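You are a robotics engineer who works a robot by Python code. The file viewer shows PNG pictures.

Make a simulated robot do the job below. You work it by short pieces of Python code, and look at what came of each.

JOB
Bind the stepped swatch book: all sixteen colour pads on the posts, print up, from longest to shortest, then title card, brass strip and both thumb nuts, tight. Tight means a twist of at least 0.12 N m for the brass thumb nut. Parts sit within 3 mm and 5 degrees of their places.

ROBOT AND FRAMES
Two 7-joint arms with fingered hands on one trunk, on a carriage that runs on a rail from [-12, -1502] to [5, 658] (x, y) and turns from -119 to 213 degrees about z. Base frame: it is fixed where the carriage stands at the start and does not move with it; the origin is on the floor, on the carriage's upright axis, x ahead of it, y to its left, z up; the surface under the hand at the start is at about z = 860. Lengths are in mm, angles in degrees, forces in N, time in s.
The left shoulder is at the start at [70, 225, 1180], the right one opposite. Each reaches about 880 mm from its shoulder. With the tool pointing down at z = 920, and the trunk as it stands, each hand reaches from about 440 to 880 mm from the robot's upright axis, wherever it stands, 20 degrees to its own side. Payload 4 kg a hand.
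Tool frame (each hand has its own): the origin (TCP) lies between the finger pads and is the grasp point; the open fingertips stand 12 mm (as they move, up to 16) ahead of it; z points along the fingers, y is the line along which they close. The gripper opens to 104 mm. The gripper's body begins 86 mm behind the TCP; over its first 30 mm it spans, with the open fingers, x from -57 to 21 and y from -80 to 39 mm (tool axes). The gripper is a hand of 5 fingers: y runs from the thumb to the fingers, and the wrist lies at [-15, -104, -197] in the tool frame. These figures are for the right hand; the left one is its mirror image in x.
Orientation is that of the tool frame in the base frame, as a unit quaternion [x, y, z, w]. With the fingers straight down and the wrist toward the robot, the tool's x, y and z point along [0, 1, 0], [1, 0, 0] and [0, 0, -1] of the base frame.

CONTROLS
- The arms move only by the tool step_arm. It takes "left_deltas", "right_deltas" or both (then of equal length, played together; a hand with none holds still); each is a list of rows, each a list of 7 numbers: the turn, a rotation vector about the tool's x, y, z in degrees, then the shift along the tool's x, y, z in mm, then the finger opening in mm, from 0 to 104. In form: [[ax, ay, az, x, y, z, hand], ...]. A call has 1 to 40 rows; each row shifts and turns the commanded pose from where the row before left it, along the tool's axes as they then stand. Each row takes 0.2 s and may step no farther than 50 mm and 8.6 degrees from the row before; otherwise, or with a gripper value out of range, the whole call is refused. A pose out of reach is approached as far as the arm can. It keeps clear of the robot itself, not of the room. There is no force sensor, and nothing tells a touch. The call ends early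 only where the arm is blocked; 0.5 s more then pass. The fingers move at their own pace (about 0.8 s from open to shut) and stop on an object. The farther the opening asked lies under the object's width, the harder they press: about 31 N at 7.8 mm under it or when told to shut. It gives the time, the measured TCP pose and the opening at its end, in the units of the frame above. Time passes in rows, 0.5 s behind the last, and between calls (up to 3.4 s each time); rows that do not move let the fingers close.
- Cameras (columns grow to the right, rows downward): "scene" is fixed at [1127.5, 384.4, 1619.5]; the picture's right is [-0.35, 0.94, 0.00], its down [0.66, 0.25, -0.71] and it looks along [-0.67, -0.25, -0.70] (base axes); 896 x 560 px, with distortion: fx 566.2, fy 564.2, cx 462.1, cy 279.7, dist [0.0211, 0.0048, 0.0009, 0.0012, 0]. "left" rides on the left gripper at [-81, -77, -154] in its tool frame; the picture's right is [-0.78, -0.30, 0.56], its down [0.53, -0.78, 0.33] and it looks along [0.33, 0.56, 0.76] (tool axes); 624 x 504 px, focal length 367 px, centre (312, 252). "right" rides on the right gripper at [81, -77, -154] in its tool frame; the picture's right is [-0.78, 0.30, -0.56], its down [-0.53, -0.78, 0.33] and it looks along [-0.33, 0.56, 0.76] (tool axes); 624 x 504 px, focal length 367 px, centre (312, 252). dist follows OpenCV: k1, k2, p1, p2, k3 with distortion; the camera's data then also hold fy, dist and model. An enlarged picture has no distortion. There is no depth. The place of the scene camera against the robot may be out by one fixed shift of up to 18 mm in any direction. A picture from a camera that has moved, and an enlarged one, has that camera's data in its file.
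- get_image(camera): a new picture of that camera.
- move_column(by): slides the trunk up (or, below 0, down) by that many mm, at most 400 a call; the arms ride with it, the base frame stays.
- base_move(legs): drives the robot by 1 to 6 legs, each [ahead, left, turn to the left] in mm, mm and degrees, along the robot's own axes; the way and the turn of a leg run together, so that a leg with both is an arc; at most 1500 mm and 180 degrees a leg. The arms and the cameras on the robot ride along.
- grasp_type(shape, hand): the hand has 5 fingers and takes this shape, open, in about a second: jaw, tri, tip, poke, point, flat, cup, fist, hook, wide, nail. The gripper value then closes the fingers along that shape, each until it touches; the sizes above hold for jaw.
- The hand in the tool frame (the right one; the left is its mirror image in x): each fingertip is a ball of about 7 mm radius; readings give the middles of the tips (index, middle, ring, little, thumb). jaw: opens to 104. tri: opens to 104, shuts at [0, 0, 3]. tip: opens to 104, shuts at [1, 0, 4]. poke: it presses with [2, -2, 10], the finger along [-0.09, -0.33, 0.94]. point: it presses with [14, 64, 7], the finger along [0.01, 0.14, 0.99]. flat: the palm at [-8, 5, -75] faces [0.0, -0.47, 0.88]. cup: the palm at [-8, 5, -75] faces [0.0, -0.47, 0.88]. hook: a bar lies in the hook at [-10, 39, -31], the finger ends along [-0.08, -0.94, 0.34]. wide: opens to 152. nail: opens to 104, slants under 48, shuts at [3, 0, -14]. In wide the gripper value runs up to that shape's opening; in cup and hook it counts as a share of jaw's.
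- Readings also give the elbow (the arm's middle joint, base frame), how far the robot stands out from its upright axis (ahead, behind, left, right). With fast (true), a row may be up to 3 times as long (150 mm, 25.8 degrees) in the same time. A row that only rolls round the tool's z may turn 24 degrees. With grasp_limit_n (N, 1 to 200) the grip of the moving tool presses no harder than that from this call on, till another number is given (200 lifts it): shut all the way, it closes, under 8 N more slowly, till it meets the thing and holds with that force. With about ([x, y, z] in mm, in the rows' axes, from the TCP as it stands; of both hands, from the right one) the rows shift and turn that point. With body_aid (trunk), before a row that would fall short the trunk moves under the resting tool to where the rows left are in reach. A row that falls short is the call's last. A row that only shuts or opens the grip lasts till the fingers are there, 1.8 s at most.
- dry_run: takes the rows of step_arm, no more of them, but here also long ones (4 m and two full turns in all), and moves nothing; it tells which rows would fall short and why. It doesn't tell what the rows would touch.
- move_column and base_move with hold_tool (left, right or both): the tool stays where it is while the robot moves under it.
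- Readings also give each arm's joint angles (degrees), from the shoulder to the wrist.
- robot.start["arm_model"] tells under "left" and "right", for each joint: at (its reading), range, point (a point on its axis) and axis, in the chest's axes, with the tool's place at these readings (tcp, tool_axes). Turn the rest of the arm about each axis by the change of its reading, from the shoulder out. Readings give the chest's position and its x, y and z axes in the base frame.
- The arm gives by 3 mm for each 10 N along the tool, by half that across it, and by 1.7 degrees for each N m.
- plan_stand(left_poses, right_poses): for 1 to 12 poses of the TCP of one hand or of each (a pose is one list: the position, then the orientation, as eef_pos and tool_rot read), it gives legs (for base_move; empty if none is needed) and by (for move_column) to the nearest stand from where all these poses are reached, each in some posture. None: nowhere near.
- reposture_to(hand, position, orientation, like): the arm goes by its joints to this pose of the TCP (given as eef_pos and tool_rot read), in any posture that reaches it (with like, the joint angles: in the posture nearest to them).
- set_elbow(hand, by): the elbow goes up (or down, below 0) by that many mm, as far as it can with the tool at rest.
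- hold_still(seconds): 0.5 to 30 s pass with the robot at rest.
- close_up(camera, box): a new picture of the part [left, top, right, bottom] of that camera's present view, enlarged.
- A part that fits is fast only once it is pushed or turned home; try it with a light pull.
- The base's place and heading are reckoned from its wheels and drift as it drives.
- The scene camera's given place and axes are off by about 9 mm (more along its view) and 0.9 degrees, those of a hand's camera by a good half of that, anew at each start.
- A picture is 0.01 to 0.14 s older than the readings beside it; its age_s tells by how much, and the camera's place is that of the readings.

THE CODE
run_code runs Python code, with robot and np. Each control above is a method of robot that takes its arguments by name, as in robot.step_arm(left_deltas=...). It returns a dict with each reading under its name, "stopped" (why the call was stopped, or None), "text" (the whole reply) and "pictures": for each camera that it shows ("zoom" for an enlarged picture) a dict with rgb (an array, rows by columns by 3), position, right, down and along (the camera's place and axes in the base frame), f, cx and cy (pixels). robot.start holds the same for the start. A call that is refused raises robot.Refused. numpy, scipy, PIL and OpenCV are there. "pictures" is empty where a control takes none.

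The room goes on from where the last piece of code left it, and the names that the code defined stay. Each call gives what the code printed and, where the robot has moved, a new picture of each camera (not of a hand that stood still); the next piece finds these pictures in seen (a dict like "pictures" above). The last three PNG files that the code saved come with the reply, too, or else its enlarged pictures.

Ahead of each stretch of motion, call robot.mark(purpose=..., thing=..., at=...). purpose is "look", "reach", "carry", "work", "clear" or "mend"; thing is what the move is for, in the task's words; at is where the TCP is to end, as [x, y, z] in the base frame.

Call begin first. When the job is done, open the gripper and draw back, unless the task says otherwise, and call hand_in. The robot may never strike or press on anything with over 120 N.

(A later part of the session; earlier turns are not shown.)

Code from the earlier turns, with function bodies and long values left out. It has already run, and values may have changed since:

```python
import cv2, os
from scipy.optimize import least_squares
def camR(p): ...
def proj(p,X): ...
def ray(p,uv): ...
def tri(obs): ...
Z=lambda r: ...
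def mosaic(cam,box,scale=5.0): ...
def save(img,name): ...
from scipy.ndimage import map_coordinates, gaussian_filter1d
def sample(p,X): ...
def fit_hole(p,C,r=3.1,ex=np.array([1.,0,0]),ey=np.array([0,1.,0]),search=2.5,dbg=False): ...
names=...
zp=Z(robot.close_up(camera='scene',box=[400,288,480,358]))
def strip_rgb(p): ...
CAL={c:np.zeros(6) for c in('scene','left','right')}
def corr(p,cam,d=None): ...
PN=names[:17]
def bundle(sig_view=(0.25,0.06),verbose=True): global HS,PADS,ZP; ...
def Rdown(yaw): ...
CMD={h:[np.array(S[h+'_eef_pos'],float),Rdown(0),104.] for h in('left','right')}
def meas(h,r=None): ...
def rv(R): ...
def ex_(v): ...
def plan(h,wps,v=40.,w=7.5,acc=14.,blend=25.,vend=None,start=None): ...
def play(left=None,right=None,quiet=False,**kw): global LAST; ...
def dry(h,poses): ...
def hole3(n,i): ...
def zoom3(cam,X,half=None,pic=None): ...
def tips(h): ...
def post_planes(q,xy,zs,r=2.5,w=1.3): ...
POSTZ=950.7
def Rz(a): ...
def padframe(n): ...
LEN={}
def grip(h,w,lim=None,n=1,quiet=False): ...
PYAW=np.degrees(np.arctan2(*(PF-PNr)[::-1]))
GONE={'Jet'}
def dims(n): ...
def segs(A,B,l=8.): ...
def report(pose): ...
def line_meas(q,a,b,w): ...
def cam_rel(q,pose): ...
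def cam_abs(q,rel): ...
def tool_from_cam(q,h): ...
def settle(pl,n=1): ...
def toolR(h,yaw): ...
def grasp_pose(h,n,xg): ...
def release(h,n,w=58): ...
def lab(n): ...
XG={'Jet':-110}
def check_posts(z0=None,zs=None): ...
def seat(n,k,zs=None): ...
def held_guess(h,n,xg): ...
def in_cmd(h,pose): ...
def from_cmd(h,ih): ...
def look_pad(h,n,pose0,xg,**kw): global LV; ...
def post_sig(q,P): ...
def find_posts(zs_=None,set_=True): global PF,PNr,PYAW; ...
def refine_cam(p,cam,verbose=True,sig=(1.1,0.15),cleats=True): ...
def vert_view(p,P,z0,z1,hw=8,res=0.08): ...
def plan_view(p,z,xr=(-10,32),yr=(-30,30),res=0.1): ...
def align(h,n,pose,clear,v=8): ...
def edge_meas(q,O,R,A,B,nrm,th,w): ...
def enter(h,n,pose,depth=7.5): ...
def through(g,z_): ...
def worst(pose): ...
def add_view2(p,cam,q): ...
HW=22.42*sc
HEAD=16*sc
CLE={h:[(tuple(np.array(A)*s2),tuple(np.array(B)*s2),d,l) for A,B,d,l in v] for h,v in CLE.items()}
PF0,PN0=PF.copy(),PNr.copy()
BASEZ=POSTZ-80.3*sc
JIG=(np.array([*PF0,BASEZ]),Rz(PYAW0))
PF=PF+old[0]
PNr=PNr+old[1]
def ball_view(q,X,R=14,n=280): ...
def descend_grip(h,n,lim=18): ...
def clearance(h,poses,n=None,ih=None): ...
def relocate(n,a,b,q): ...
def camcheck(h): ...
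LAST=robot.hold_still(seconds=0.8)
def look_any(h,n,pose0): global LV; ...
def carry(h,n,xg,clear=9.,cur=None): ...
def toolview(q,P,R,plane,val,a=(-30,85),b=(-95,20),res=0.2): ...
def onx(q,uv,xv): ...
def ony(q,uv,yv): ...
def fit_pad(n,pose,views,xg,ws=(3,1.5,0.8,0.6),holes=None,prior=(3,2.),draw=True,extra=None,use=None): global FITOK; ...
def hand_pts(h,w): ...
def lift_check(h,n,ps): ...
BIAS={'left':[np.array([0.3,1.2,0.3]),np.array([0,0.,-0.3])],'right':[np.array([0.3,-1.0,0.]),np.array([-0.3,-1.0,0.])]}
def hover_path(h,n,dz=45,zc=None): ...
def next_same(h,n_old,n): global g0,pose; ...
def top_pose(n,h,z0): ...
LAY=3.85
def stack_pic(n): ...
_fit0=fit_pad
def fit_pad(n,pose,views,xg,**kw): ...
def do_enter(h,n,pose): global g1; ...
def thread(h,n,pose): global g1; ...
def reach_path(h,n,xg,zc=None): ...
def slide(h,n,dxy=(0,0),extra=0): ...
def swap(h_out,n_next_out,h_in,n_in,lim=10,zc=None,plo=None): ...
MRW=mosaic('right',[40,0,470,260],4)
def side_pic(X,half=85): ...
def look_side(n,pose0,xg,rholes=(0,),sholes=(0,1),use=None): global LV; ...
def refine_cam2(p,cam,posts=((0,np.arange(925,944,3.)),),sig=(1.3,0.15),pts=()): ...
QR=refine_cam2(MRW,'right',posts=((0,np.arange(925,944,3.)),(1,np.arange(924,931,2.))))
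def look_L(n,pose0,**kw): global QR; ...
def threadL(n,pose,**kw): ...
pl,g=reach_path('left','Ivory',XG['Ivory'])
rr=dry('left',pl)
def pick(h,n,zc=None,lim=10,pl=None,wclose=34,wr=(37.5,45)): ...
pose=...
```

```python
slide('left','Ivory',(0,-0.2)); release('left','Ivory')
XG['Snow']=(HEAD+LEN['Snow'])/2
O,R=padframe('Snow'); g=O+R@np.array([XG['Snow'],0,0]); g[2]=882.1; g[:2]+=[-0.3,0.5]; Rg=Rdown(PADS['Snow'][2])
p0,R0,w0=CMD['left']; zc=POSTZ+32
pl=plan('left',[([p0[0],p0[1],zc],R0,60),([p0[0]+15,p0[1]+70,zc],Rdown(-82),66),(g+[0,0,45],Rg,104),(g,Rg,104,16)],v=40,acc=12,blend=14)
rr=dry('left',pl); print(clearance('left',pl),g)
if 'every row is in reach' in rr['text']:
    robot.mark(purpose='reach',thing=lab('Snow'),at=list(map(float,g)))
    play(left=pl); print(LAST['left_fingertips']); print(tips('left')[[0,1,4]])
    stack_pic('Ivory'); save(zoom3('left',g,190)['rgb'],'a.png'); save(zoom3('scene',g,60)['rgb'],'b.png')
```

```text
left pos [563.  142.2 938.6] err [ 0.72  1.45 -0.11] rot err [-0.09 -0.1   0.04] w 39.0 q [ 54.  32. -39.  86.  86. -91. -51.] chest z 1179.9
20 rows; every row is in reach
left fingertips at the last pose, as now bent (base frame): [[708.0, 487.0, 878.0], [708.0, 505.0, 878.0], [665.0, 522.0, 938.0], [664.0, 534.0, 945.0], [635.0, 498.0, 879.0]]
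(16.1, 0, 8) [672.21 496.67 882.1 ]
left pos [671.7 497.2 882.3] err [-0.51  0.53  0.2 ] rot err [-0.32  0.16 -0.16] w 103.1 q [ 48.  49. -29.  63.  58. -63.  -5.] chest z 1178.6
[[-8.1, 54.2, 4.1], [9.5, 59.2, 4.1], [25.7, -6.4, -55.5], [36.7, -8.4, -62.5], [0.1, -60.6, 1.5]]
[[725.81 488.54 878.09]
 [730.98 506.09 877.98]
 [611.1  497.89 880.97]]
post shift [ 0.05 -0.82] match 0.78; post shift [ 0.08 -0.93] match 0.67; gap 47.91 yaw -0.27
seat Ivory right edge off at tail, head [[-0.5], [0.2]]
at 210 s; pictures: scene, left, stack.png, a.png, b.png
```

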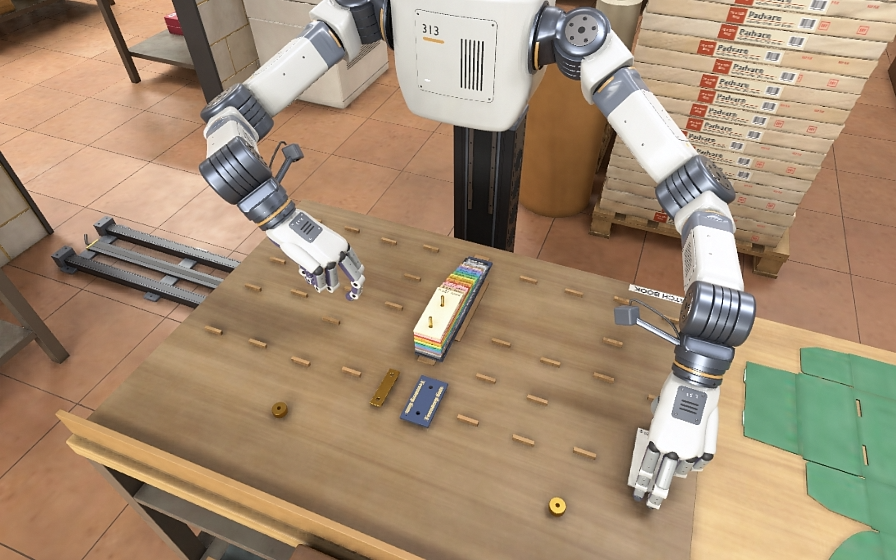

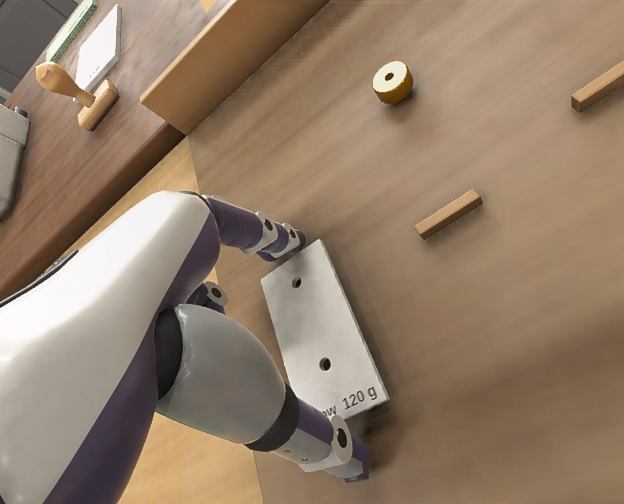

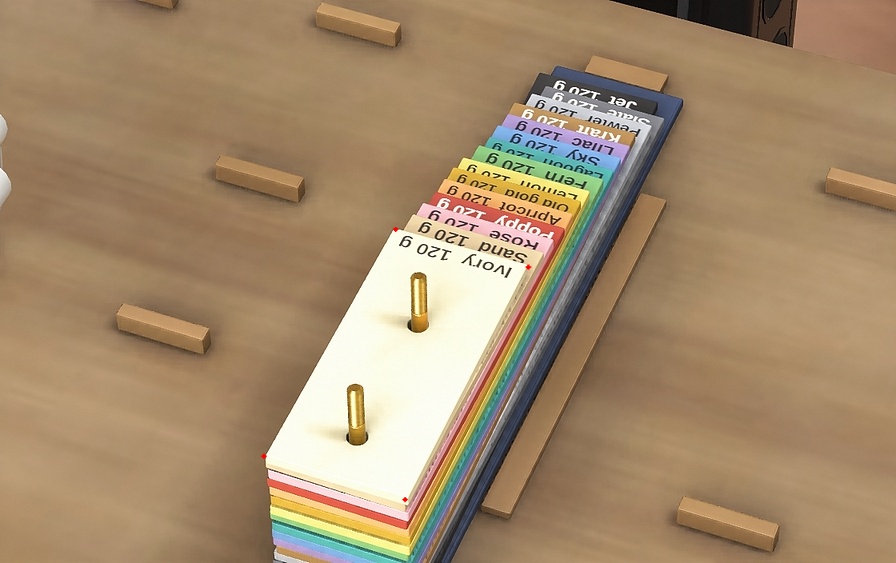

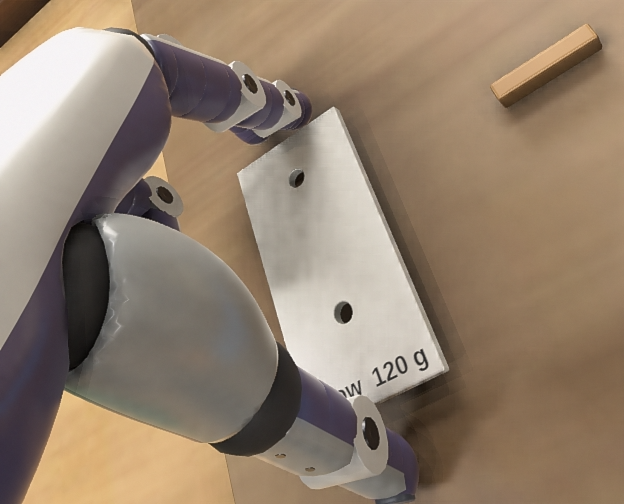

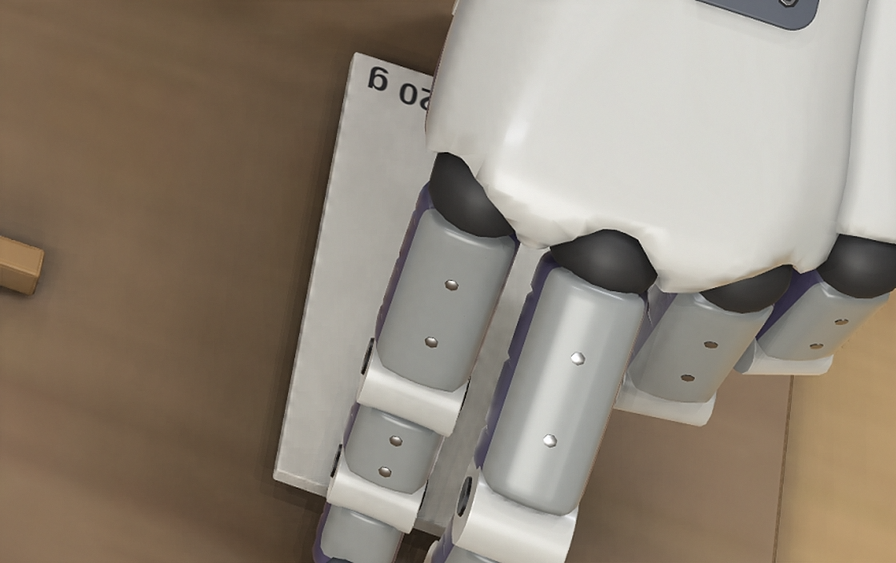

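```python
def post_tip(q,P):
    X=np.r_[P,0.]; d=np.r_[(X-q['position'])[:2],0]; d/=np.linalg.norm(d); n=np.cross(d,[0,0,1])
    pp=post_planes(q,P,np.arange(POSTZ-11,POSTZ-3.9,1.0),w=1.4); good=[n@(Y-X) for _,Y,w in pp if 4.3<w<5.4]
    X=X+n*np.median(good)
    zs=np.arange(POSTZ-0.2,POSTZ+4.5,0.02); I=sample(q,X+zs[:,None,None]*np.array([0,0,1.])+np.linspace(-.5,.5,9)[None,:,None]*n).mean(1)
    c=np.linalg.norm(I-I[-25:].mean(0),axis=1); inside=np.median(c[10:40]); j=np.where(c>0.5*inside)[0].max()
    return X,zs[j],len(good)
TIPREF=[post_tip(corr(zp,'scene'),P) for P in(PF0,PN0)]; print([(t[0][:2]-P,t[1]-POSTZ) for t,P in zip(TIPREF,(PF0,PN0))])
def find_posts(zs_=None,set_=True):
    global PF,PNr,PYAW
    zs_=zs_ or zoom3('scene',[*(PF+PNr)/2,940],50); q=corr(zs_,'scene'); out=[]
    for P,P0,(Xr,zr,_) in zip((PF,PNr),(PF0,PN0),TIPREF):
        X,zt,ng=post_tip(q,P); Y=X+[0,0,zt]; v=Y-q['position']; Y=q['position']+v*(zr-q['position'][2])/v[2]
        out.append(Y[:2]-Xr[:2]+P0); print('post shift',out[-1]-P0,ng,end='; ')
    yaw=np.degrees(np.arctan2(*(out[0]-out[1])[::-1])); print('gap',round(np.linalg.norm(out[0]-out[1]),2),'yaw',round(yaw,2))
    if set_ and abs(np.linalg.norm(out[0]-out[1])-HS)<0.35:
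        PYAW=yaw; m=(out[0]+out[1])/2; u=Rz(yaw)[:2,0]; PF,PNr=m+u*HS/2,m-u*HS/2
    return out
find_posts()
grip('left',79,10,n=3); print(LAST['left_fingertips']); GONE.add('Snow')
p,R,w=CMD['left']; ih=in_cmd('left',padframe('Snow'))
robot.mark(purpose='carry',thing=lab('Snow'),at=[570.,141.,942.])
if 82<LAST['left_width']<92:
    play(left=settle([(p+[0,0,d],R,w) for d in(2,6,11,14)],1)); print(LAST['left_fingertips'])
    def use_len(n,kinds):
        D=dims(n); hw,hd,tl=D['hw'],D['head'],D['tail']; U={}
        right_edge=[(s,(0,-1,0)) for s in segs((hd-2,-hw,0),(tl+2,-hw,0))]
        U['left']=right_edge+[(s,(0,1,0)) for s in segs((hd-2,hw,0),(-35,hw,0))]+[(s,(-1,0,0)) for s in segs((tl,-hw+2,0),(tl,-4,0))]+[(s,(1,0,0)) for s in segs((hd,-hw+2,0),(hd,hw-2,0))]
        U['scene']=right_edge+[(s,(sg,0,0)) for sg,xx in((1,hd),(-1,tl)) for s in segs((xx,-hw+1.5,0),(xx,-hw+8,0),6)]
        U['right']=right_edge+[(s,(sg,0,0)) for sg,xx in((1,hd),(-1,tl)) for s in segs((xx,-hw+1.5,0),(xx,-hw+8,0),6)]
        return {k:U[k] for k in kinds}
    g0=from_cmd('left',ih); ql=corr(zoom3('left',CMD['left'][0],150),'left'); qs=corr(zoom3('scene',CMD['left'][0],60),'scene')
    ps=_fit0('Snow',g0,[(qs,'scene'),(ql,'left')],XG['Snow'],holes={'left':(0,1)},use=use_len('Snow',('scene','left'))); print(rv(ps[1]))
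```

```text
[(array([-0.41,  0.89]), np.float64(1.539999999998372)), (array([-0.44,  1.02]), np.float64(1.3799999999985175))]
post shift [ 0.1  -1.32] 8; post shift [ 0.05 -1.49] 8; gap 47.99 yaw -0.19
left pos [671.8 497.2 882.8] err [-0.41  0.53  0.7 ] rot err [-0.41 -0.08 -0.24] w 86.3 q [ 48.  49. -29.  63.  58. -63.  -5.] chest z 1178.6
[[-8.8, 49.8, 4.8], [8.4, 49.6, 4.0], [25.1, -8.6, -60.7], [36.8, -8.2, -67.4], [0.0, -50.8, 3.3]]
left pos [672.4 497.6 896.9] err [0.19 0.93 0.8 ] rot err [-0.41 -0.08 -0.24] w 85.6 q [ 49.  50. -28.  64.  58. -64.  -5.] chest z 1178.6
[[-8.9, 49.0, 4.7], [8.4, 49.6, 4.0], [25.4, -5.6, -65.2], [36.7, -5.6, -70.8], [0.0, -50.8, 3.3]]
fit Snow POOR {'scene': (10, 9, 0.12), 'left': (21, 19, 0.11)} holes [0.35, 0.06] moved [-2.77 -0.3   1.22] [-2.02  0.78 -0.16]
[-2.03  0.77 -0.57]
at 213 s; pictures: scene, left, fit.png
```

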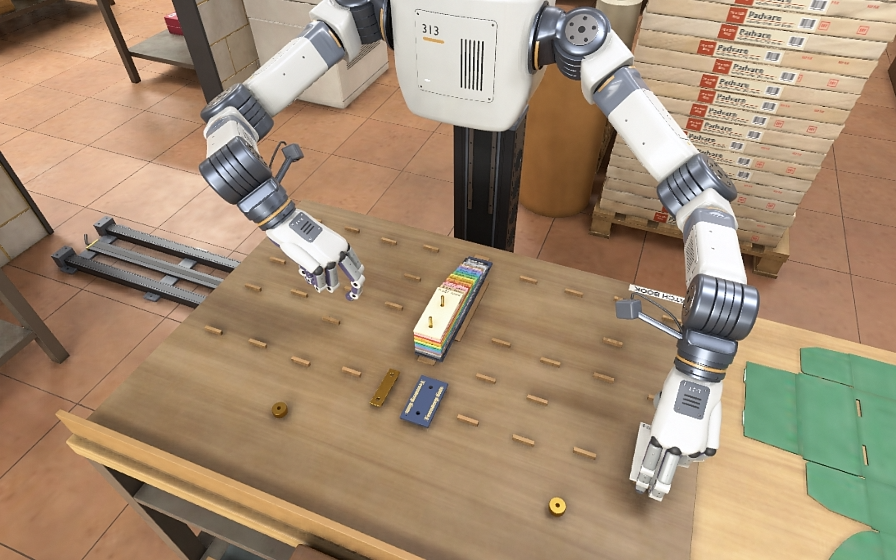

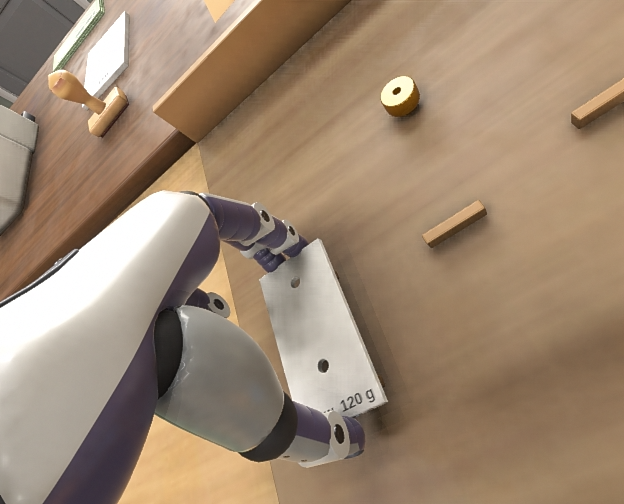

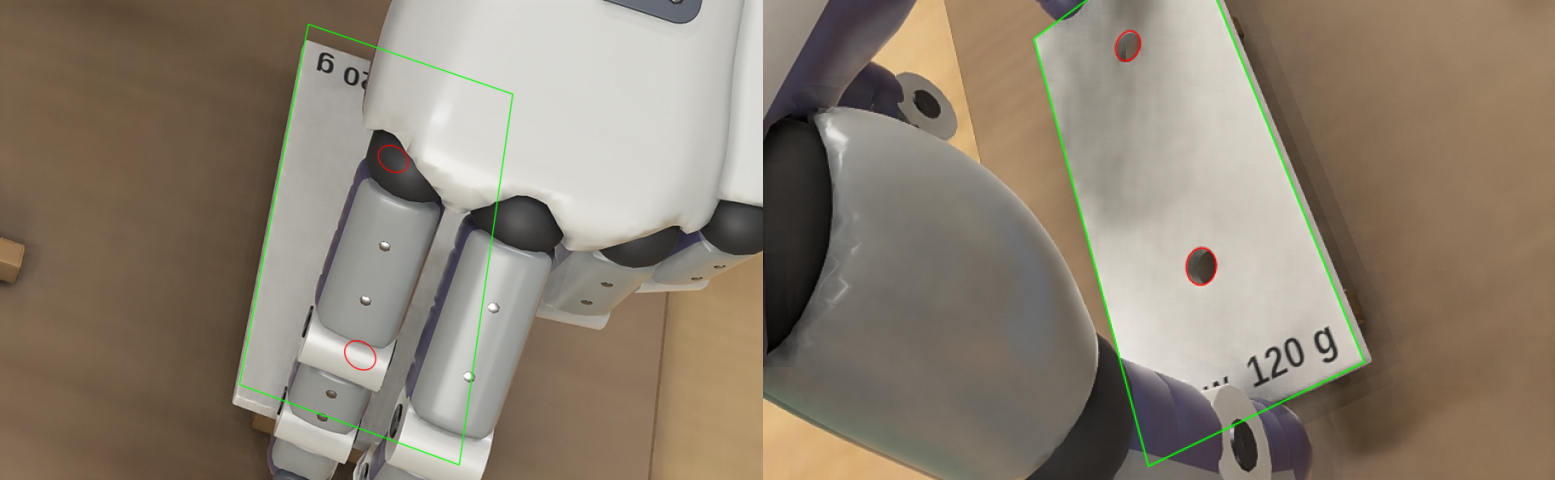

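```python
def apex(q,X):
    d=np.r_[(X-q['position'])[:2],0]; d/=np.linalg.norm(d); n=np.cross(d,[0,0,1])
    zs=np.arange(POSTZ-0.2,POSTZ+4.5,0.02); I=sample(q,X+zs[:,None,None]*np.array([0,0,1.])+np.linspace(-.4,.4,9)[None,:,None]*n).mean(1)
    G=np.linalg.norm(gaussian_filter1d(I,5,axis=0,order=1),axis=1); G[zs<POSTZ+0.7]=0; G[zs>POSTZ+3.2]=0; return zs[G.argmax()]
TIPREF=[(np.r_[P,0],apex(corr(zp,'scene'),np.r_[P,0]),0) for P in(PF0,PN0)]; print([t[1]-POSTZ for t in TIPREF])
def post_tip(q,P):
    X=np.r_[P,0.]; d=np.r_[(X-q['position'])[:2],0]; d/=np.linalg.norm(d); n=np.cross(d,[0,0,1]); s=np.arange(-5,5,0.02)
    I=sample(q,X+np.linspace(POSTZ-9,POSTZ-2.5,20)[:,None,None]*np.array([0,0,1.])+s[None,:,None]*n).mean(0)
    e=[]
    for sg in(1,-1):
        J=I[::sg]; c=np.linalg.norm(J-J[20:45].mean(0),axis=1); G=gaussian_filter1d(c,4,order=1); j0=45+np.argmax(c[45:]>0.3*np.max(c[45:200])); j=j0-12+G[j0-12:j0+14].argmax(); e.append(s[::sg][j])
    X=X+n*np.mean(e); return X,apex(q,X),round(float(e[1]-e[0]),2)
zt=zoom3('scene',[*(PF+PNr)/2,940],50); find_posts(zt)
m=mosaic('right',[200,60,420,240],5); QR=refine_cam2(m,'right',posts=()) if False else None
m=mosaic('right',[40,0,470,260],4); QR=refine_cam2(m,'right',posts=((0,np.arange(932,944,3.)),(1,np.arange(932,944,3.))))
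def vv(q,P):
    X=np.r_[P,0.]; d=np.r_[(X-q['position'])[:2],0]; d/=np.linalg.norm(d); n=np.cross(d,[0,0,1])
    zs=np.arange(POSTZ+5,POSTZ-25,-0.08); s=np.arange(-8,8,0.08)
    im=np.nan_to_num(sample(q,X+zs[:,None,None]*np.array([0,0,1.])+s[None,:,None]*n)).astype(np.uint8).copy()
    for a in(-2.4,2.4): im[::3,int((a+8)/0.08)]=(0,0,255)
    im[int(5/0.08),::3]=(0,0,255); return im
save(np.hstack([vv(q_,P) for q_ in(corr(zt,'scene'),QR) for P in(PF,PNr)]),'a.png')
```

```text
[np.float64(1.8799999999980628), np.float64(1.7799999999981537)]
post shift [-0.01 -0.3 ] 4.88; post shift [-0.03 -0.33] 4.9; gap 47.96 yaw -0.36
cam fix [ 1.61 -0.41  0.28] [-0.13 -0.02 -0.08] cleats [ 0.11  0.07  0.04 -0.   -0.04 -0.08 -0.13  0.38 -0.06] posts [ 0.01 -0.08  0.09  0.09  0.06 -0.02 -0.04 -0.03] holes []
at 213 s; pictures: a.png
```

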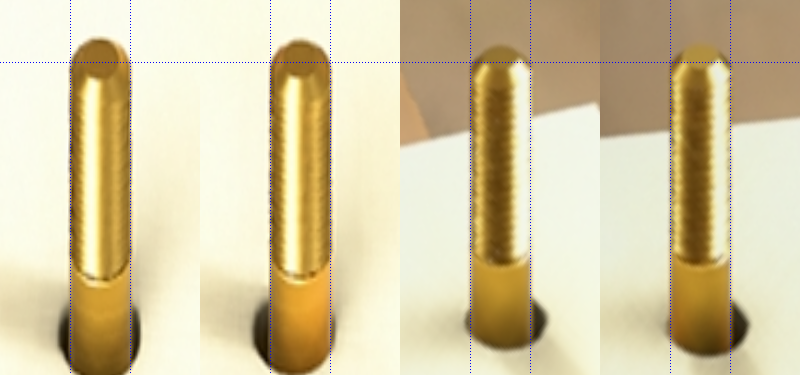

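```python
g0=carry('left','Snow',XG['Snow'],cur=g0)
def look_len(n,pose0):
    global QR,LV
    k=names.index(n); z0=BASEZ+LAY*k+3.5; zu=pose0[0][2]-4
    m=mosaic('right',[40,0,470,260],3.3); QR=refine_cam2(m,'right',posts=((0,np.arange(z0,z0+6.1,1.5)),(1,np.arange(z0,z0+6.1,1.5))))
    C=pose0[0]+pose0[1]@np.array([XG[n],0,0]); LV=[(corr(zoom3('scene',C,50),'scene'),'scene'),(side_pic(C),'right')]
    ps=_fit0(n,pose0,LV,XG[n],holes={'right':(0,1)},use=use_len(n,('scene','right')),draw=False); report(ps); drawfit(n,ps); return ps
def drawfit(n,ps):
    D=dims(n); hw,hd,tl=D['hw'],D['head'],D['tail']; ims=[]
    for q,kind in LV:
        im=q['rgb'].copy(); Cn=np.array([(hd,hw,0),(hd,-hw,0),(tl,-hw,0),(tl,hw,0)]); t=np.linspace(0,2*np.pi,40)
        cv2.polylines(im,[np.int32(proj(q,ps[0]+Cn@ps[1].T)*16)],True,(0,255,0),1,cv2.LINE_AA,4)
        for i in(0,1): cv2.polylines(im,[np.int32(proj(q,ps[0]+np.c_[3.17*np.cos(t)-HS*i,3.17*np.sin(t),0*t]@ps[1].T)*16)],True,(255,0,0),1,cv2.LINE_AA,4)
        for P in(PF,PNr): cv2.polylines(im,[np.int32(proj(q,np.c_[P[0]+1.45*np.cos(t),P[1]+1.45*np.sin(t),POSTZ+0*t])*16)],True,(0,0,255),1,cv2.LINE_AA,4)
        ims.append(cv2.resize(im,(int(im.shape[1]*504/im.shape[0]),504),interpolation=cv2.INTER_AREA))
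    save(np.hstack(ims),'fit.png')
if LAST['left_width']>82: pose=look_len('Snow',g0)
```

```text
clearance (9.0, 16, 122) of 17
left pos [569.5 143.5 968.8] err [-0.14  1.05  2.23] rot err [-0.24  0.08 -0.2 ] w 85.7 q [ 51.  32. -44. 112.  33. -99.  48.] chest z 1180.6
[[-8.9, 49.0, 4.7], [8.4, 49.6, 4.0], [24.8, -3.7, -66.1], [36.7, -5.6, -70.8], [0.0, -50.8, 3.3]]
cam fix [ 2.01 -0.18  0.39] [-0.15  0.06 -0.06] cleats [ 0.1   0.07  0.05 -0.02 -0.05 -0.08 -0.09  0.37 -0.06] posts [ 0.07  0.03 -0.06  0.04 -0.02  0.    0.01  0.02] holes []
fit Snow POOR {'scene': (8, 3, 0.45), 'right': (12, 12, 0.12)} holes [0.06, 0.63] moved [0.61 0.46 2.15] [ 0.36 -0.51  0.33]
far hole off [0.61 0.46] near hole off [0.61 0.18] underside over tips 11.2 10.7 roll,pitch,yaw [ 0.36 -0.51  0.33]
at 216 s; pictures: scene, left, fit.png
```

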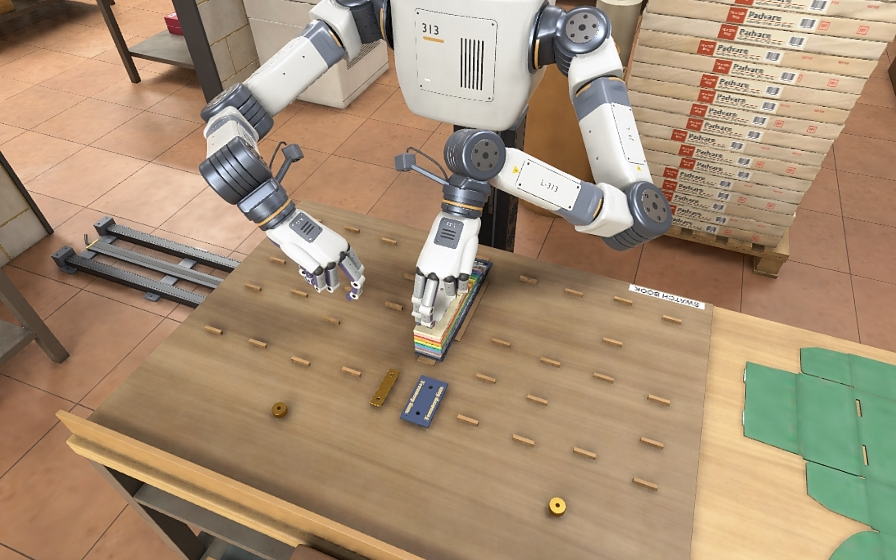

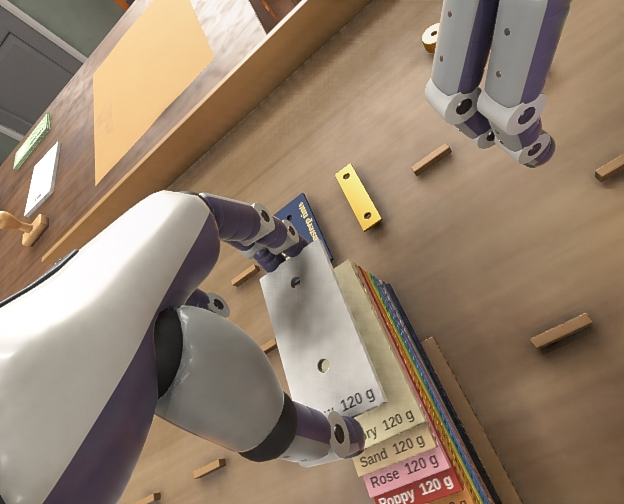

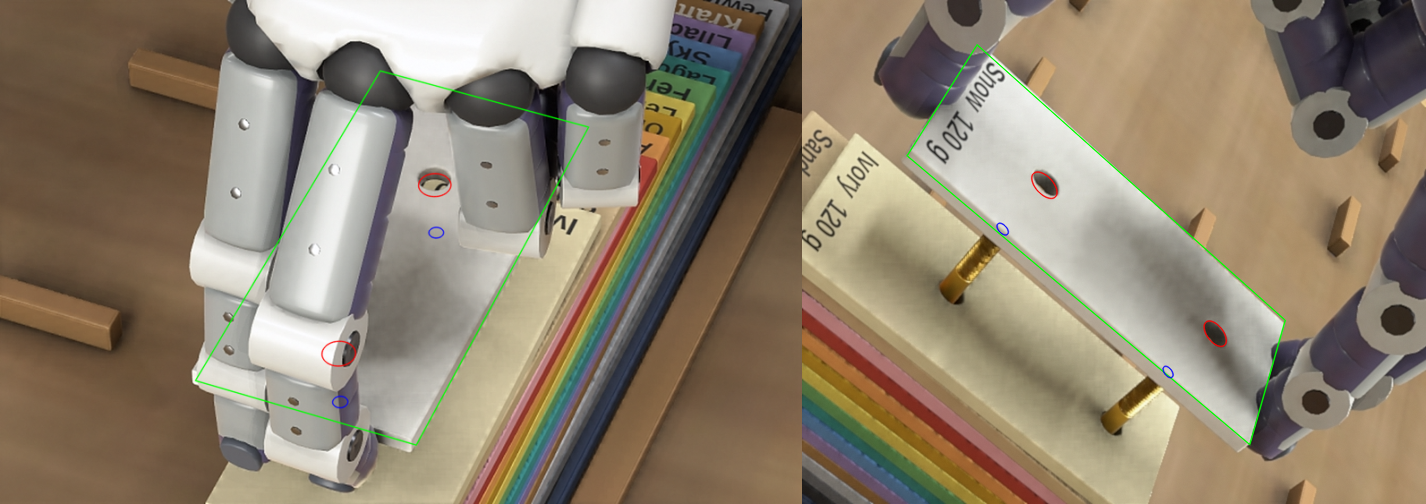

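```python
def look_len(n,pose0,again=False):
    global QR,LV
    k=names.index(n); z0=BASEZ+LAY*k+3.5; D=dims(n); hw,hd,tl=D['hw'],D['head'],D['tail']
    if not again:
        m=mosaic('right',[40,0,470,260],3.3); QR=refine_cam2(m,'right',posts=((0,np.arange(z0,z0+6.1,1.5)),(1,np.arange(z0,z0+6.1,1.5))))
        C=pose0[0]+pose0[1]@np.array([XG[n],0,0]); LV=[(corr(zoom3('scene',C,50),'scene'),'scene'),(side_pic(C),'right')]
    use={'scene':[(s,(0,1,0)) for s in segs((hd-2,hw,0),(-26,hw,0))]+[(s,(1,0,0)) for s in segs((hd,hw-8,0),(hd,hw-1.5,0),6)],
         'right':[(s,(0,sg,0)) for sg in(1,-1) for s in segs((hd-3,sg*hw,0),(tl+6,sg*hw,0))]+[(s,(-1,0,0)) for s in segs((tl,-hw+1.5,0),(tl,-hw+14,0),6)]}
    ps=_fit0(n,pose0,LV,XG[n],holes={'right':(0,1),'scene':(1,)},use=use,draw=False); report(ps); drawfit(n,ps); return ps
pose=look_len('Snow',pose,again=True)
```

```text
fit Snow POOR {'scene': (4, 2, 0.25), 'right': (22, 18, 0.04)} holes [0.03, 0.03, 0.43] moved [-0.59 -2.02  1.23] [-1.13 -0.29 -2.  ]
far hole off [ 0.02 -1.56] near hole off [ 0.05 -0.18] underside over tips 12.4 11.7 roll,pitch,yaw [-0.79 -0.8  -1.66]
at 216 s; pictures: fit.png
```

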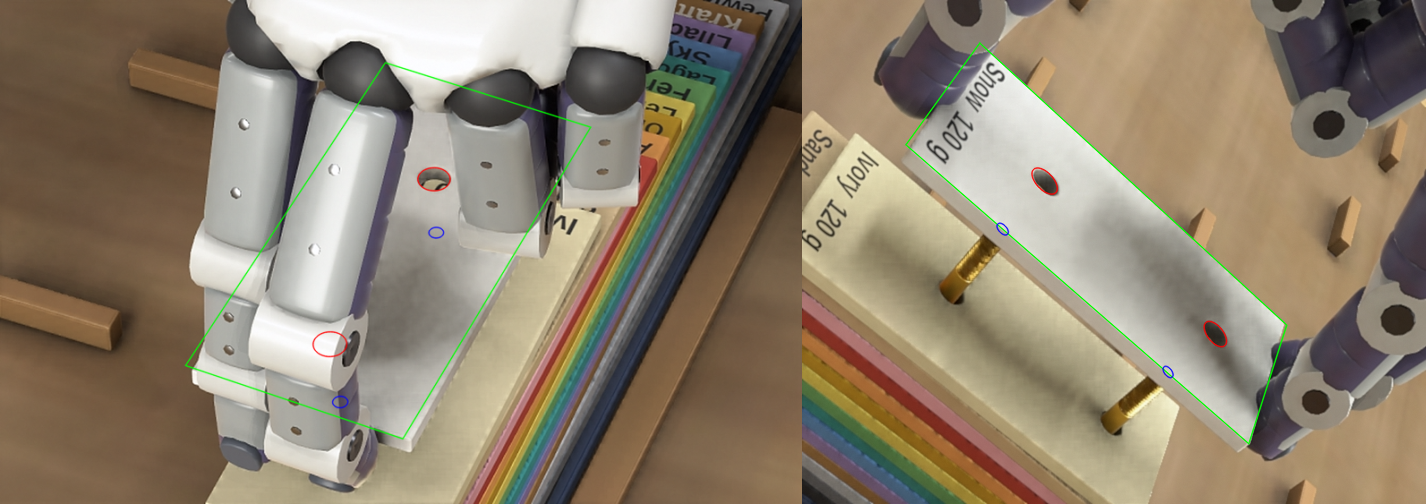

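```python
import io,contextlib
def look_len(n,pose0,again=False):
    global QR,LV,FITOK
    k=names.index(n); z0=BASEZ+LAY*k+3.5; D=dims(n); hw,hd,tl=D['hw'],D['head'],D['tail']
    if not again:
        m=mosaic('right',[40,0,470,260],3.3); QR=refine_cam2(m,'right',posts=((0,np.arange(z0,z0+6.1,1.5)),(1,np.arange(z0,z0+6.1,1.5))))
        C=pose0[0]+pose0[1]@np.array([XG[n],0,0]); LV=[(corr(zoom3('scene',C,50),'scene'),'scene'),(side_pic(C),'right')]
    use={'scene':[(s,(0,1,0)) for s in segs((hd-2,hw,0),(-26,hw,0))]+[(s,(1,0,0)) for s in segs((hd,hw-7,0),(hd,hw-1.5,0),5)],
         'right':[(s,(0,sg,0)) for sg in(1,-1) for s in segs((hd-3,sg*hw,0),(tl+6,sg*hw,0))]+[(s,(-1,0,0)) for s in segs((tl,-hw+1.5,0),(tl,-hw+14,0),6)]}
    # start from the near hole, which both cameras see
    O,R=pose0; Hn=O+R@np.array([-HS,0,0]); ob=[(q,fit_hole(q,Hn,3.18,R[:,0],R[:,1],search=4.5)['uv']) for q,_ in LV]; Hn,e=tri(ob); print('near hole',Hn-np.r_[PNr,POSTZ],np.round(e,2))
    for yaw in(0,0.8,-0.8,1.6,-1.6):
        R2=ex_([0,0,yaw])@R
        ps=_fit0(n,(Hn+R2@np.array([HS,0,0]),R2),LV,XG[n],holes={'right':(0,1),'scene':(1,)},use=use,draw=False,ws=(1.2,0.8,0.6))
        if FITOK: break
    report(ps); drawfit(n,ps); return ps
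pose=look_len('Snow',g0,again=True)
save(zoom3('scene',g0[0]+[0,10,0],22)['rgb'],'a.png')
```

```text
near hole [ 0.34 -0.17 15.3 ] [0.17 0.17]
fit Snow POOR {'scene': (4, 2, 0.23), 'right': (22, 19, 0.04)} holes [0.02, 0.03, 0.41] moved [-0.31 -1.39  0.56] [-0.82 -0.78 -1.65]
fit Snow POOR {'scene': (4, 4, 0.03), 'right': (22, 17, 0.04)} holes [0.28, 0.06, 0.1] moved [ 0.04 -1.12 -0.04] [-0.68 -0.1  -1.34]
fit Snow POOR {'scene': (4, 2, 0.25), 'right': (22, 17, 0.04)} holes [0.03, 0.02, 0.42] moved [-0.31 -0.73  0.56] [-0.75 -0.79 -0.85]
fit Snow POOR {'scene': (4, 4, 0.03), 'right': (22, 17, 0.04)} holes [0.29, 0.06, 0.09] moved [ 0.05 -1.78 -0.04] [-0.68 -0.11 -2.13]
fit Snow POOR {'scene': (4, 3, 0.25), 'right': (22, 17, 0.05)} holes [0.03, 0.02, 0.42] moved [-0.29 -0.07  0.56] [-0.77 -0.79 -0.07]
far hole off [ 0.03 -1.57] near hole off [ 0.06 -0.19] underside over tips 12.4 11.7 roll,pitch,yaw [-0.76 -0.8  -1.67]
at 216 s; pictures: fit.png, a.png
```

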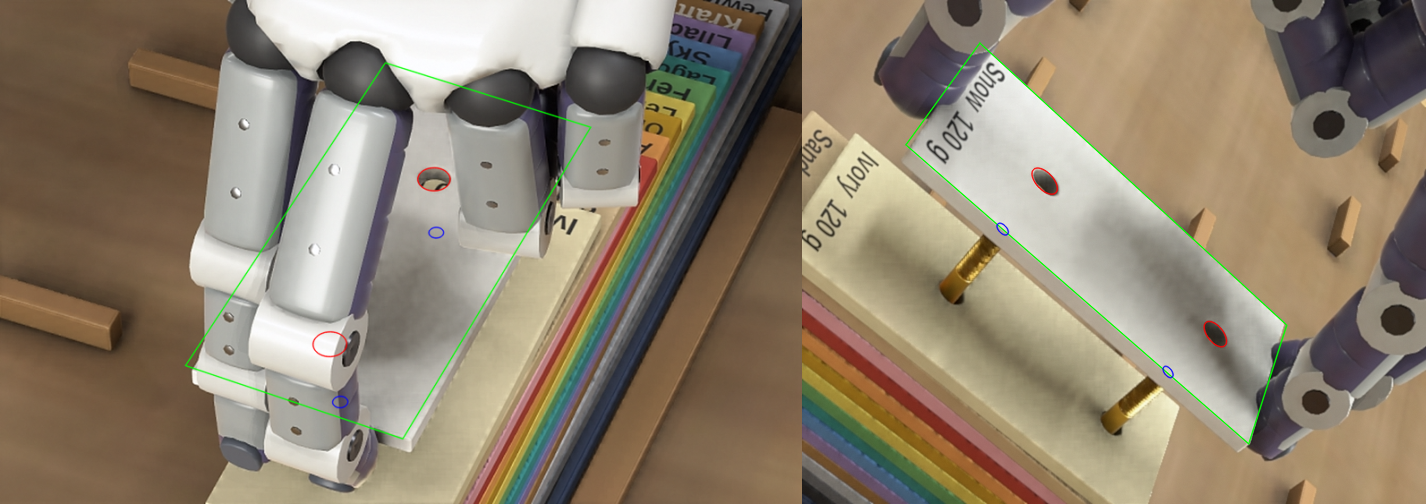

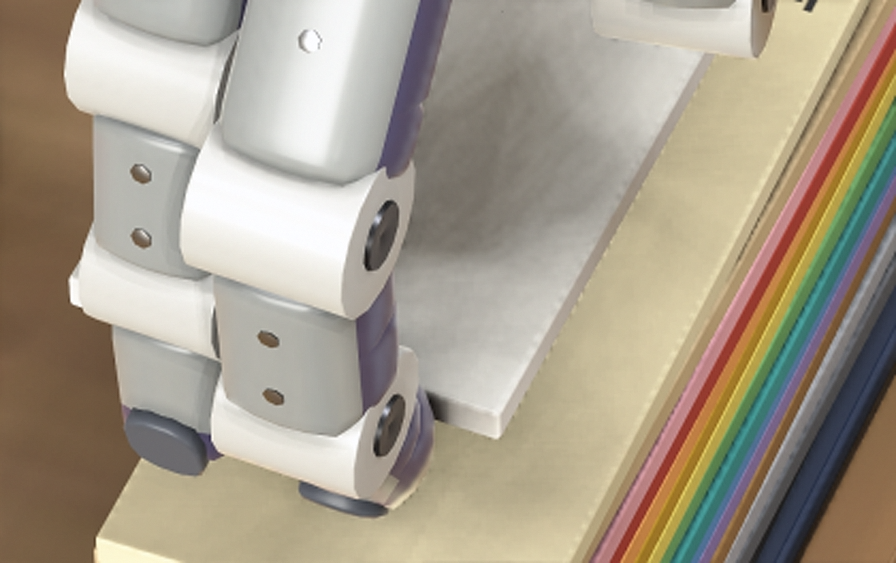

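```python
za=corr(zoom3('scene',g0[0]+[0,10,0],22),'scene'); qs,qr=LV[0][0],LV[1][0]
hw,hd,tl=HW,HEAD,LEN['Snow']; O,R=g0; O=O+[0.3,0,2.5]
hs1=fit_hole(qs,O+R@[-HS,0,0],3.18,search=4.5); hr0=fit_hole(qr,O,3.18,search=4.5); hr1=fit_hole(qr,O+R@[-HS,0,0],3.18,search=4.5)
for h_ in(hs1,hr0,hr1): print(h_)
def fit_pts(pose,obs):
    O,R=pose
    def f(v):
        R2=ex_(v[3:])@R; r=[]
        for q,M,uv,s in obs: r+=list(np.cross(O+v[:3]+R2@np.array(M,float)-q['position'],ray(q,uv)[0])/s)
        return np.r_[r,v[3:]/3]
    s=least_squares(f,np.zeros(6)); print('res',[round(float(np.linalg.norm(s.fun[3*i:3*i+3])*o[3]),2) for i,o in enumerate(obs)]); return O+s.x[:3],ex_(s.x[3:])@R
obs=[(qs,(-HS,0,0),hs1['uv'],.1),(qr,(0,0,0),hr0['uv'],.15),(qr,(-HS,0,0),hr1['uv'],.15),(za,(hd-.15,hw-.15,0),(499,409),.2),(za,(hd-.15,-hw+.15,0),(72,274),.2)]
ps=fit_pts((O,R),obs); report(ps); drawfit('Snow',ps)
im=qr['rgb']; save(np.hstack([cv2.resize(im[int(v)-40:int(v)+40,int(u)-40:int(u)+40],None,fx=5,fy=5,interpolation=cv2.INTER_CUBIC) for u,v in(hr0['uv'],hr1['uv'])]),'a.png')
```

```text
{'C': array([550.82, 141.82, 966.  ]), 'uv': array([484.53, 199.69]), 'r': np.float64(3.160202765688804), 'rms': 0.0301826491900885, 'inl': 0.9166666666666666}
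{'C': array([599.36, 141.58, 966.  ]), 'uv': array([412.8 , 333.57]), 'r': np.float64(3.1937986217801506), 'rms': 0.054072906269954306, 'inl': 0.7916666666666666}
{'C': array([551.49, 142.21, 966.  ]), 'uv': array([243.85, 182.01]), 'r': np.float64(3.156496715553143), 'rms': 0.04248501947982454, 'inl': 0.8888888888888888}
res [0.07, 0.41, 0.35, 0.38, 0.47]
far hole off [ 0.12 -0.54] near hole off [ 0.13 -0.19] underside over tips 12.2 11.7 roll,pitch,yaw [-0.58 -0.52 -0.42]
at 216 s; pictures: fit.png, a.png
```

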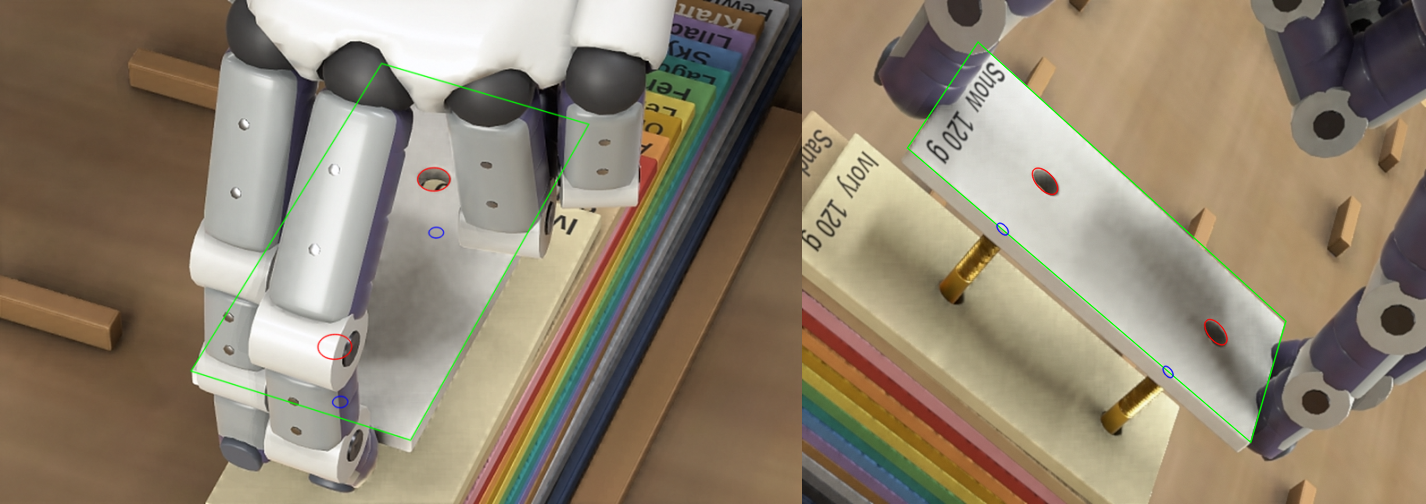

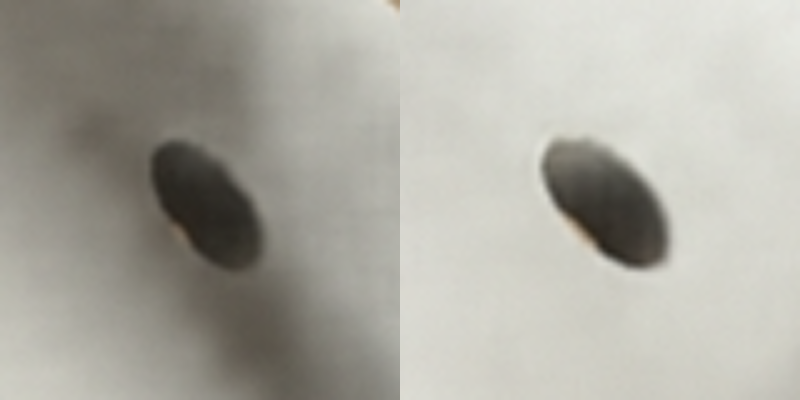

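```python
g0=align('left','Snow',ps,2.5)
report(g0)
C=g0[0]+g0[1]@np.array([-24,0,0])
zs=corr(zoom3('scene',C,60),'scene'); 
m=mosaic('right',[40,0,470,260],3.3)
k=names.index('Snow'); z0=BASEZ+LAY*k+3.5
QR=refine_cam2(m,'right',posts=((0,np.arange(z0,z0+6.1,1.5)),(1,np.arange(z0,z0+6.1,1.5))))
zr=side_pic(C)
save(zs['rgb'],'a.png'); save(zr['rgb'],'b.png')
```

```text
left pos [569.7 141.9 959. ] err [ 0.18 -0.87  1.82] rot err [-0.18  0.04 -0.05] w 85.7 q [ 52.  32. -45. 112.  33. -98.  49.] chest z 1178.7
far hole off [0. 0.] near hole off [ 0. -0.] underside over tips 2.5 2.5 roll,pitch,yaw [0. 0. 0.]
cam fix [ 2.11 -0.03 -0.05] [-0.13  0.12 -0.07] cleats [ 0.11  0.07  0.03 -0.01 -0.05 -0.1  -0.02  0.4  -0.02] posts [ 0.04  0.   -0.05 -0.   -0.03  0.    0.24] holes []
at 217 s; pictures: scene, left, a.png, b.png
```

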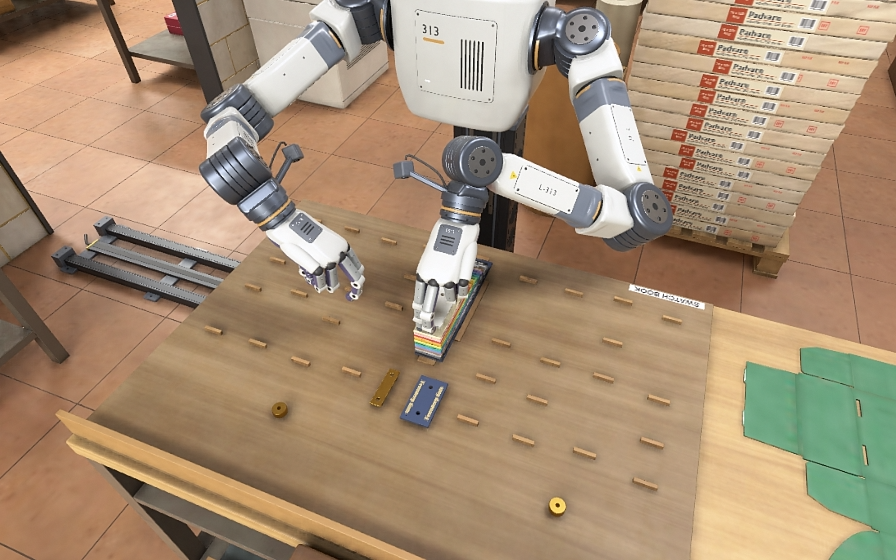

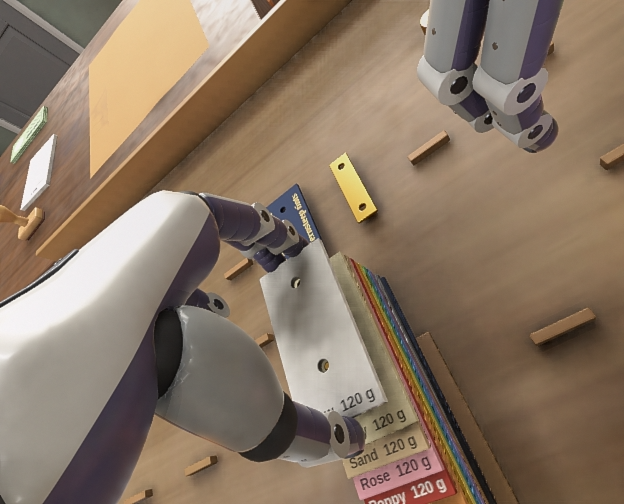

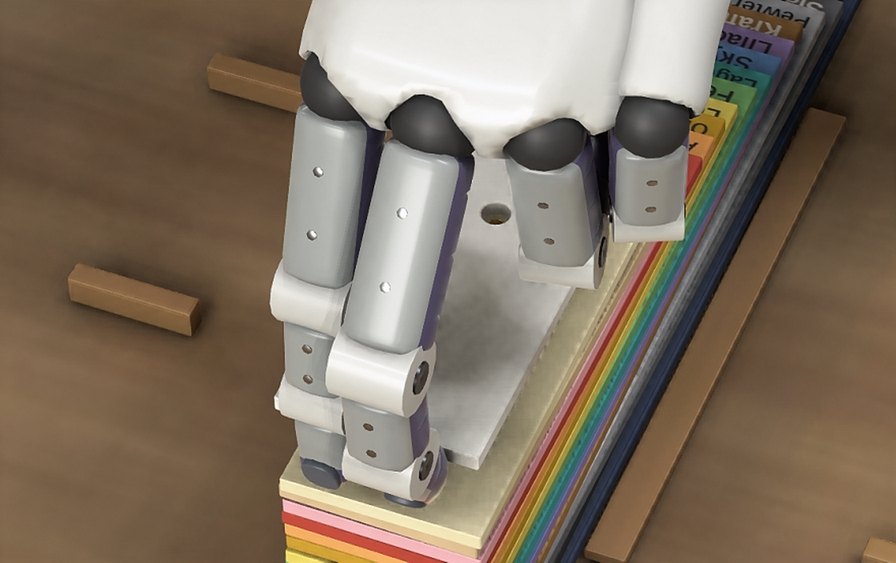

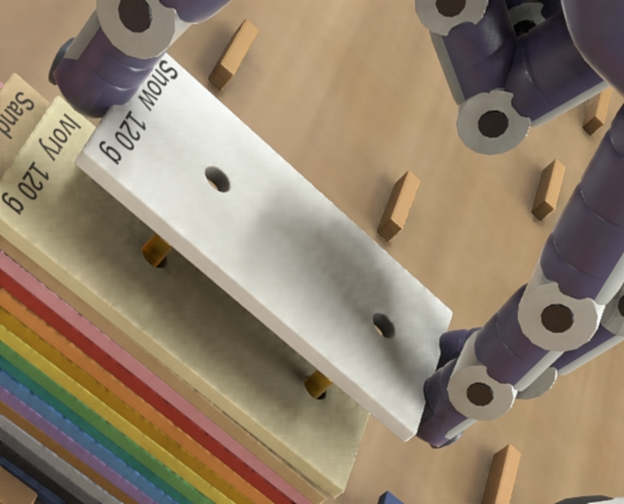

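```python
O,R=g0
obs=[]
for q,nm,idx in((zs,'scene',(1,)),(zr,'right',(0,1))):
    for i in idx:
        M=np.array([-HS*i,0,0]); f=fit_hole(q,O+R@M,3.18,R[:,0],R[:,1],search=4.0); print(nm,i,f['C']-(O+R@M),f['r'],f['rms'],f['inl']); obs.append((q,M,f['uv'],0.15))
Hn,e=tri([(obs[0][0],obs[0][2]),(obs[2][0],obs[2][2])]); print('near hole',Hn-np.r_[PNr,POSTZ],e)
# corners in right cam
for M in [(dims('Snow')['head'],-HW,0),(dims('Snow')['head'],HW,0),(LEN['Snow'],-HW,0)]:
    print(M,proj(zr,O+R@np.array(M))[0], proj(zs,O+R@np.array(M))[0])
a=zoom3('left',[*PF,POSTZ+5],14); b=zoom3('left',[*PNr,POSTZ+5],14)
save(np.hstack([a['rgb'],b['rgb']]),'a.png')
```

```text
scene 1 [1.96 0.97 0.  ] 3.1627298767872927 0.026276063919885892 1.0
right 0 [-0.96 -3.17  0.  ] 3.1281135596222254 0.05455510356703418 0.7777777777777778
right 1 [-0.16 -2.73  0.  ] 3.137587699012191 0.029787116906305422 0.9861111111111112
near hole [0.24 0.23 4.01] [0.015964803636176753, 0.015964803636232157]
(np.float64(15.980519361052721), np.float64(-22.392702754675128), 0) [422.46 428.84] [271.18 389.14]
(np.float64(15.980519361052721), np.float64(22.392702754675128), 0) [459.88 305.94] [475.74 451.14]
(np.float64(-73.90990204486883), np.float64(-22.392702754675128), 0) [ 84.86 143.09] [444.99  97.74]
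at 217 s; pictures: a.png
```

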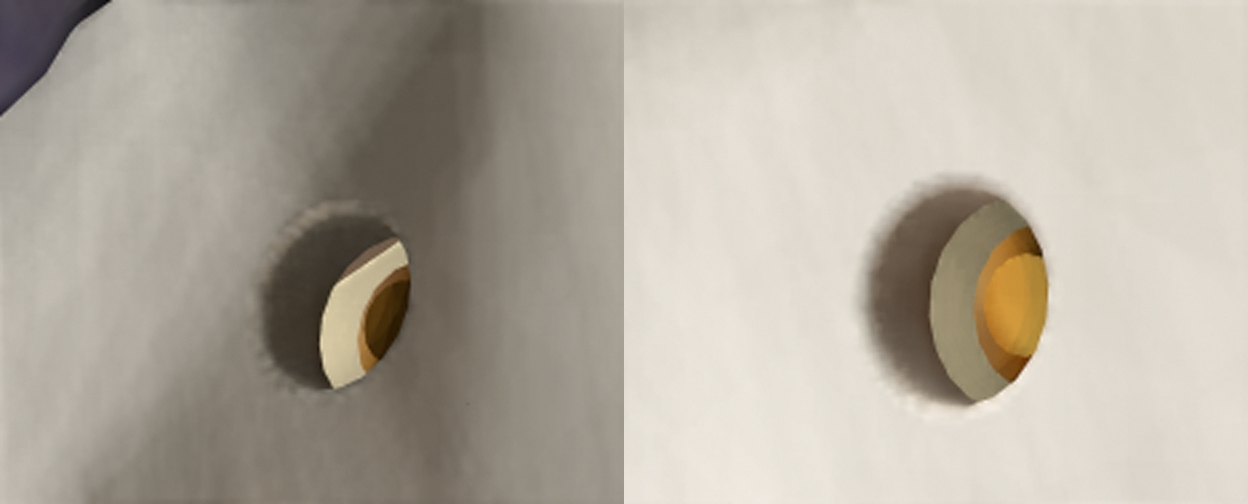

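```python
D=dims('Snow')
ps=fit_pts(g0,obs+[(zr,(D['head'],-HW,0),(415,434),0.5),(zr,(D['head'],HW,0),(452,313),0.5),(zr,(D['tail'],-HW,0),(82,151),0.5),(zs,(D['head'],HW,0),(477,458),0.5)])
report(ps)
if worst(ps)<1.0:
    do_enter('left','Snow',ps)
    z_=zoom3('right',[575,142,950],70); save(z_['rgb'],'b.png')
```

```text
res [0.01, 0.03, 0.05, 0.18, 0.4, 0.22, 0.41]
far hole off [0.2  0.27] near hole off [0.2  0.21] underside over tips 0.2 0.5 roll,pitch,yaw [0.08 0.41 0.07]
left pos [569.3 142.8 950.3] err [0.   0.26 1.  ] rot err [-0.1   0.45  0.02] w 86.6 q [ 51.  32. -46. 112.  32. -98.  49.] chest z 1178.8
at 218 s; pictures: scene, left, holes.png, b.png
```

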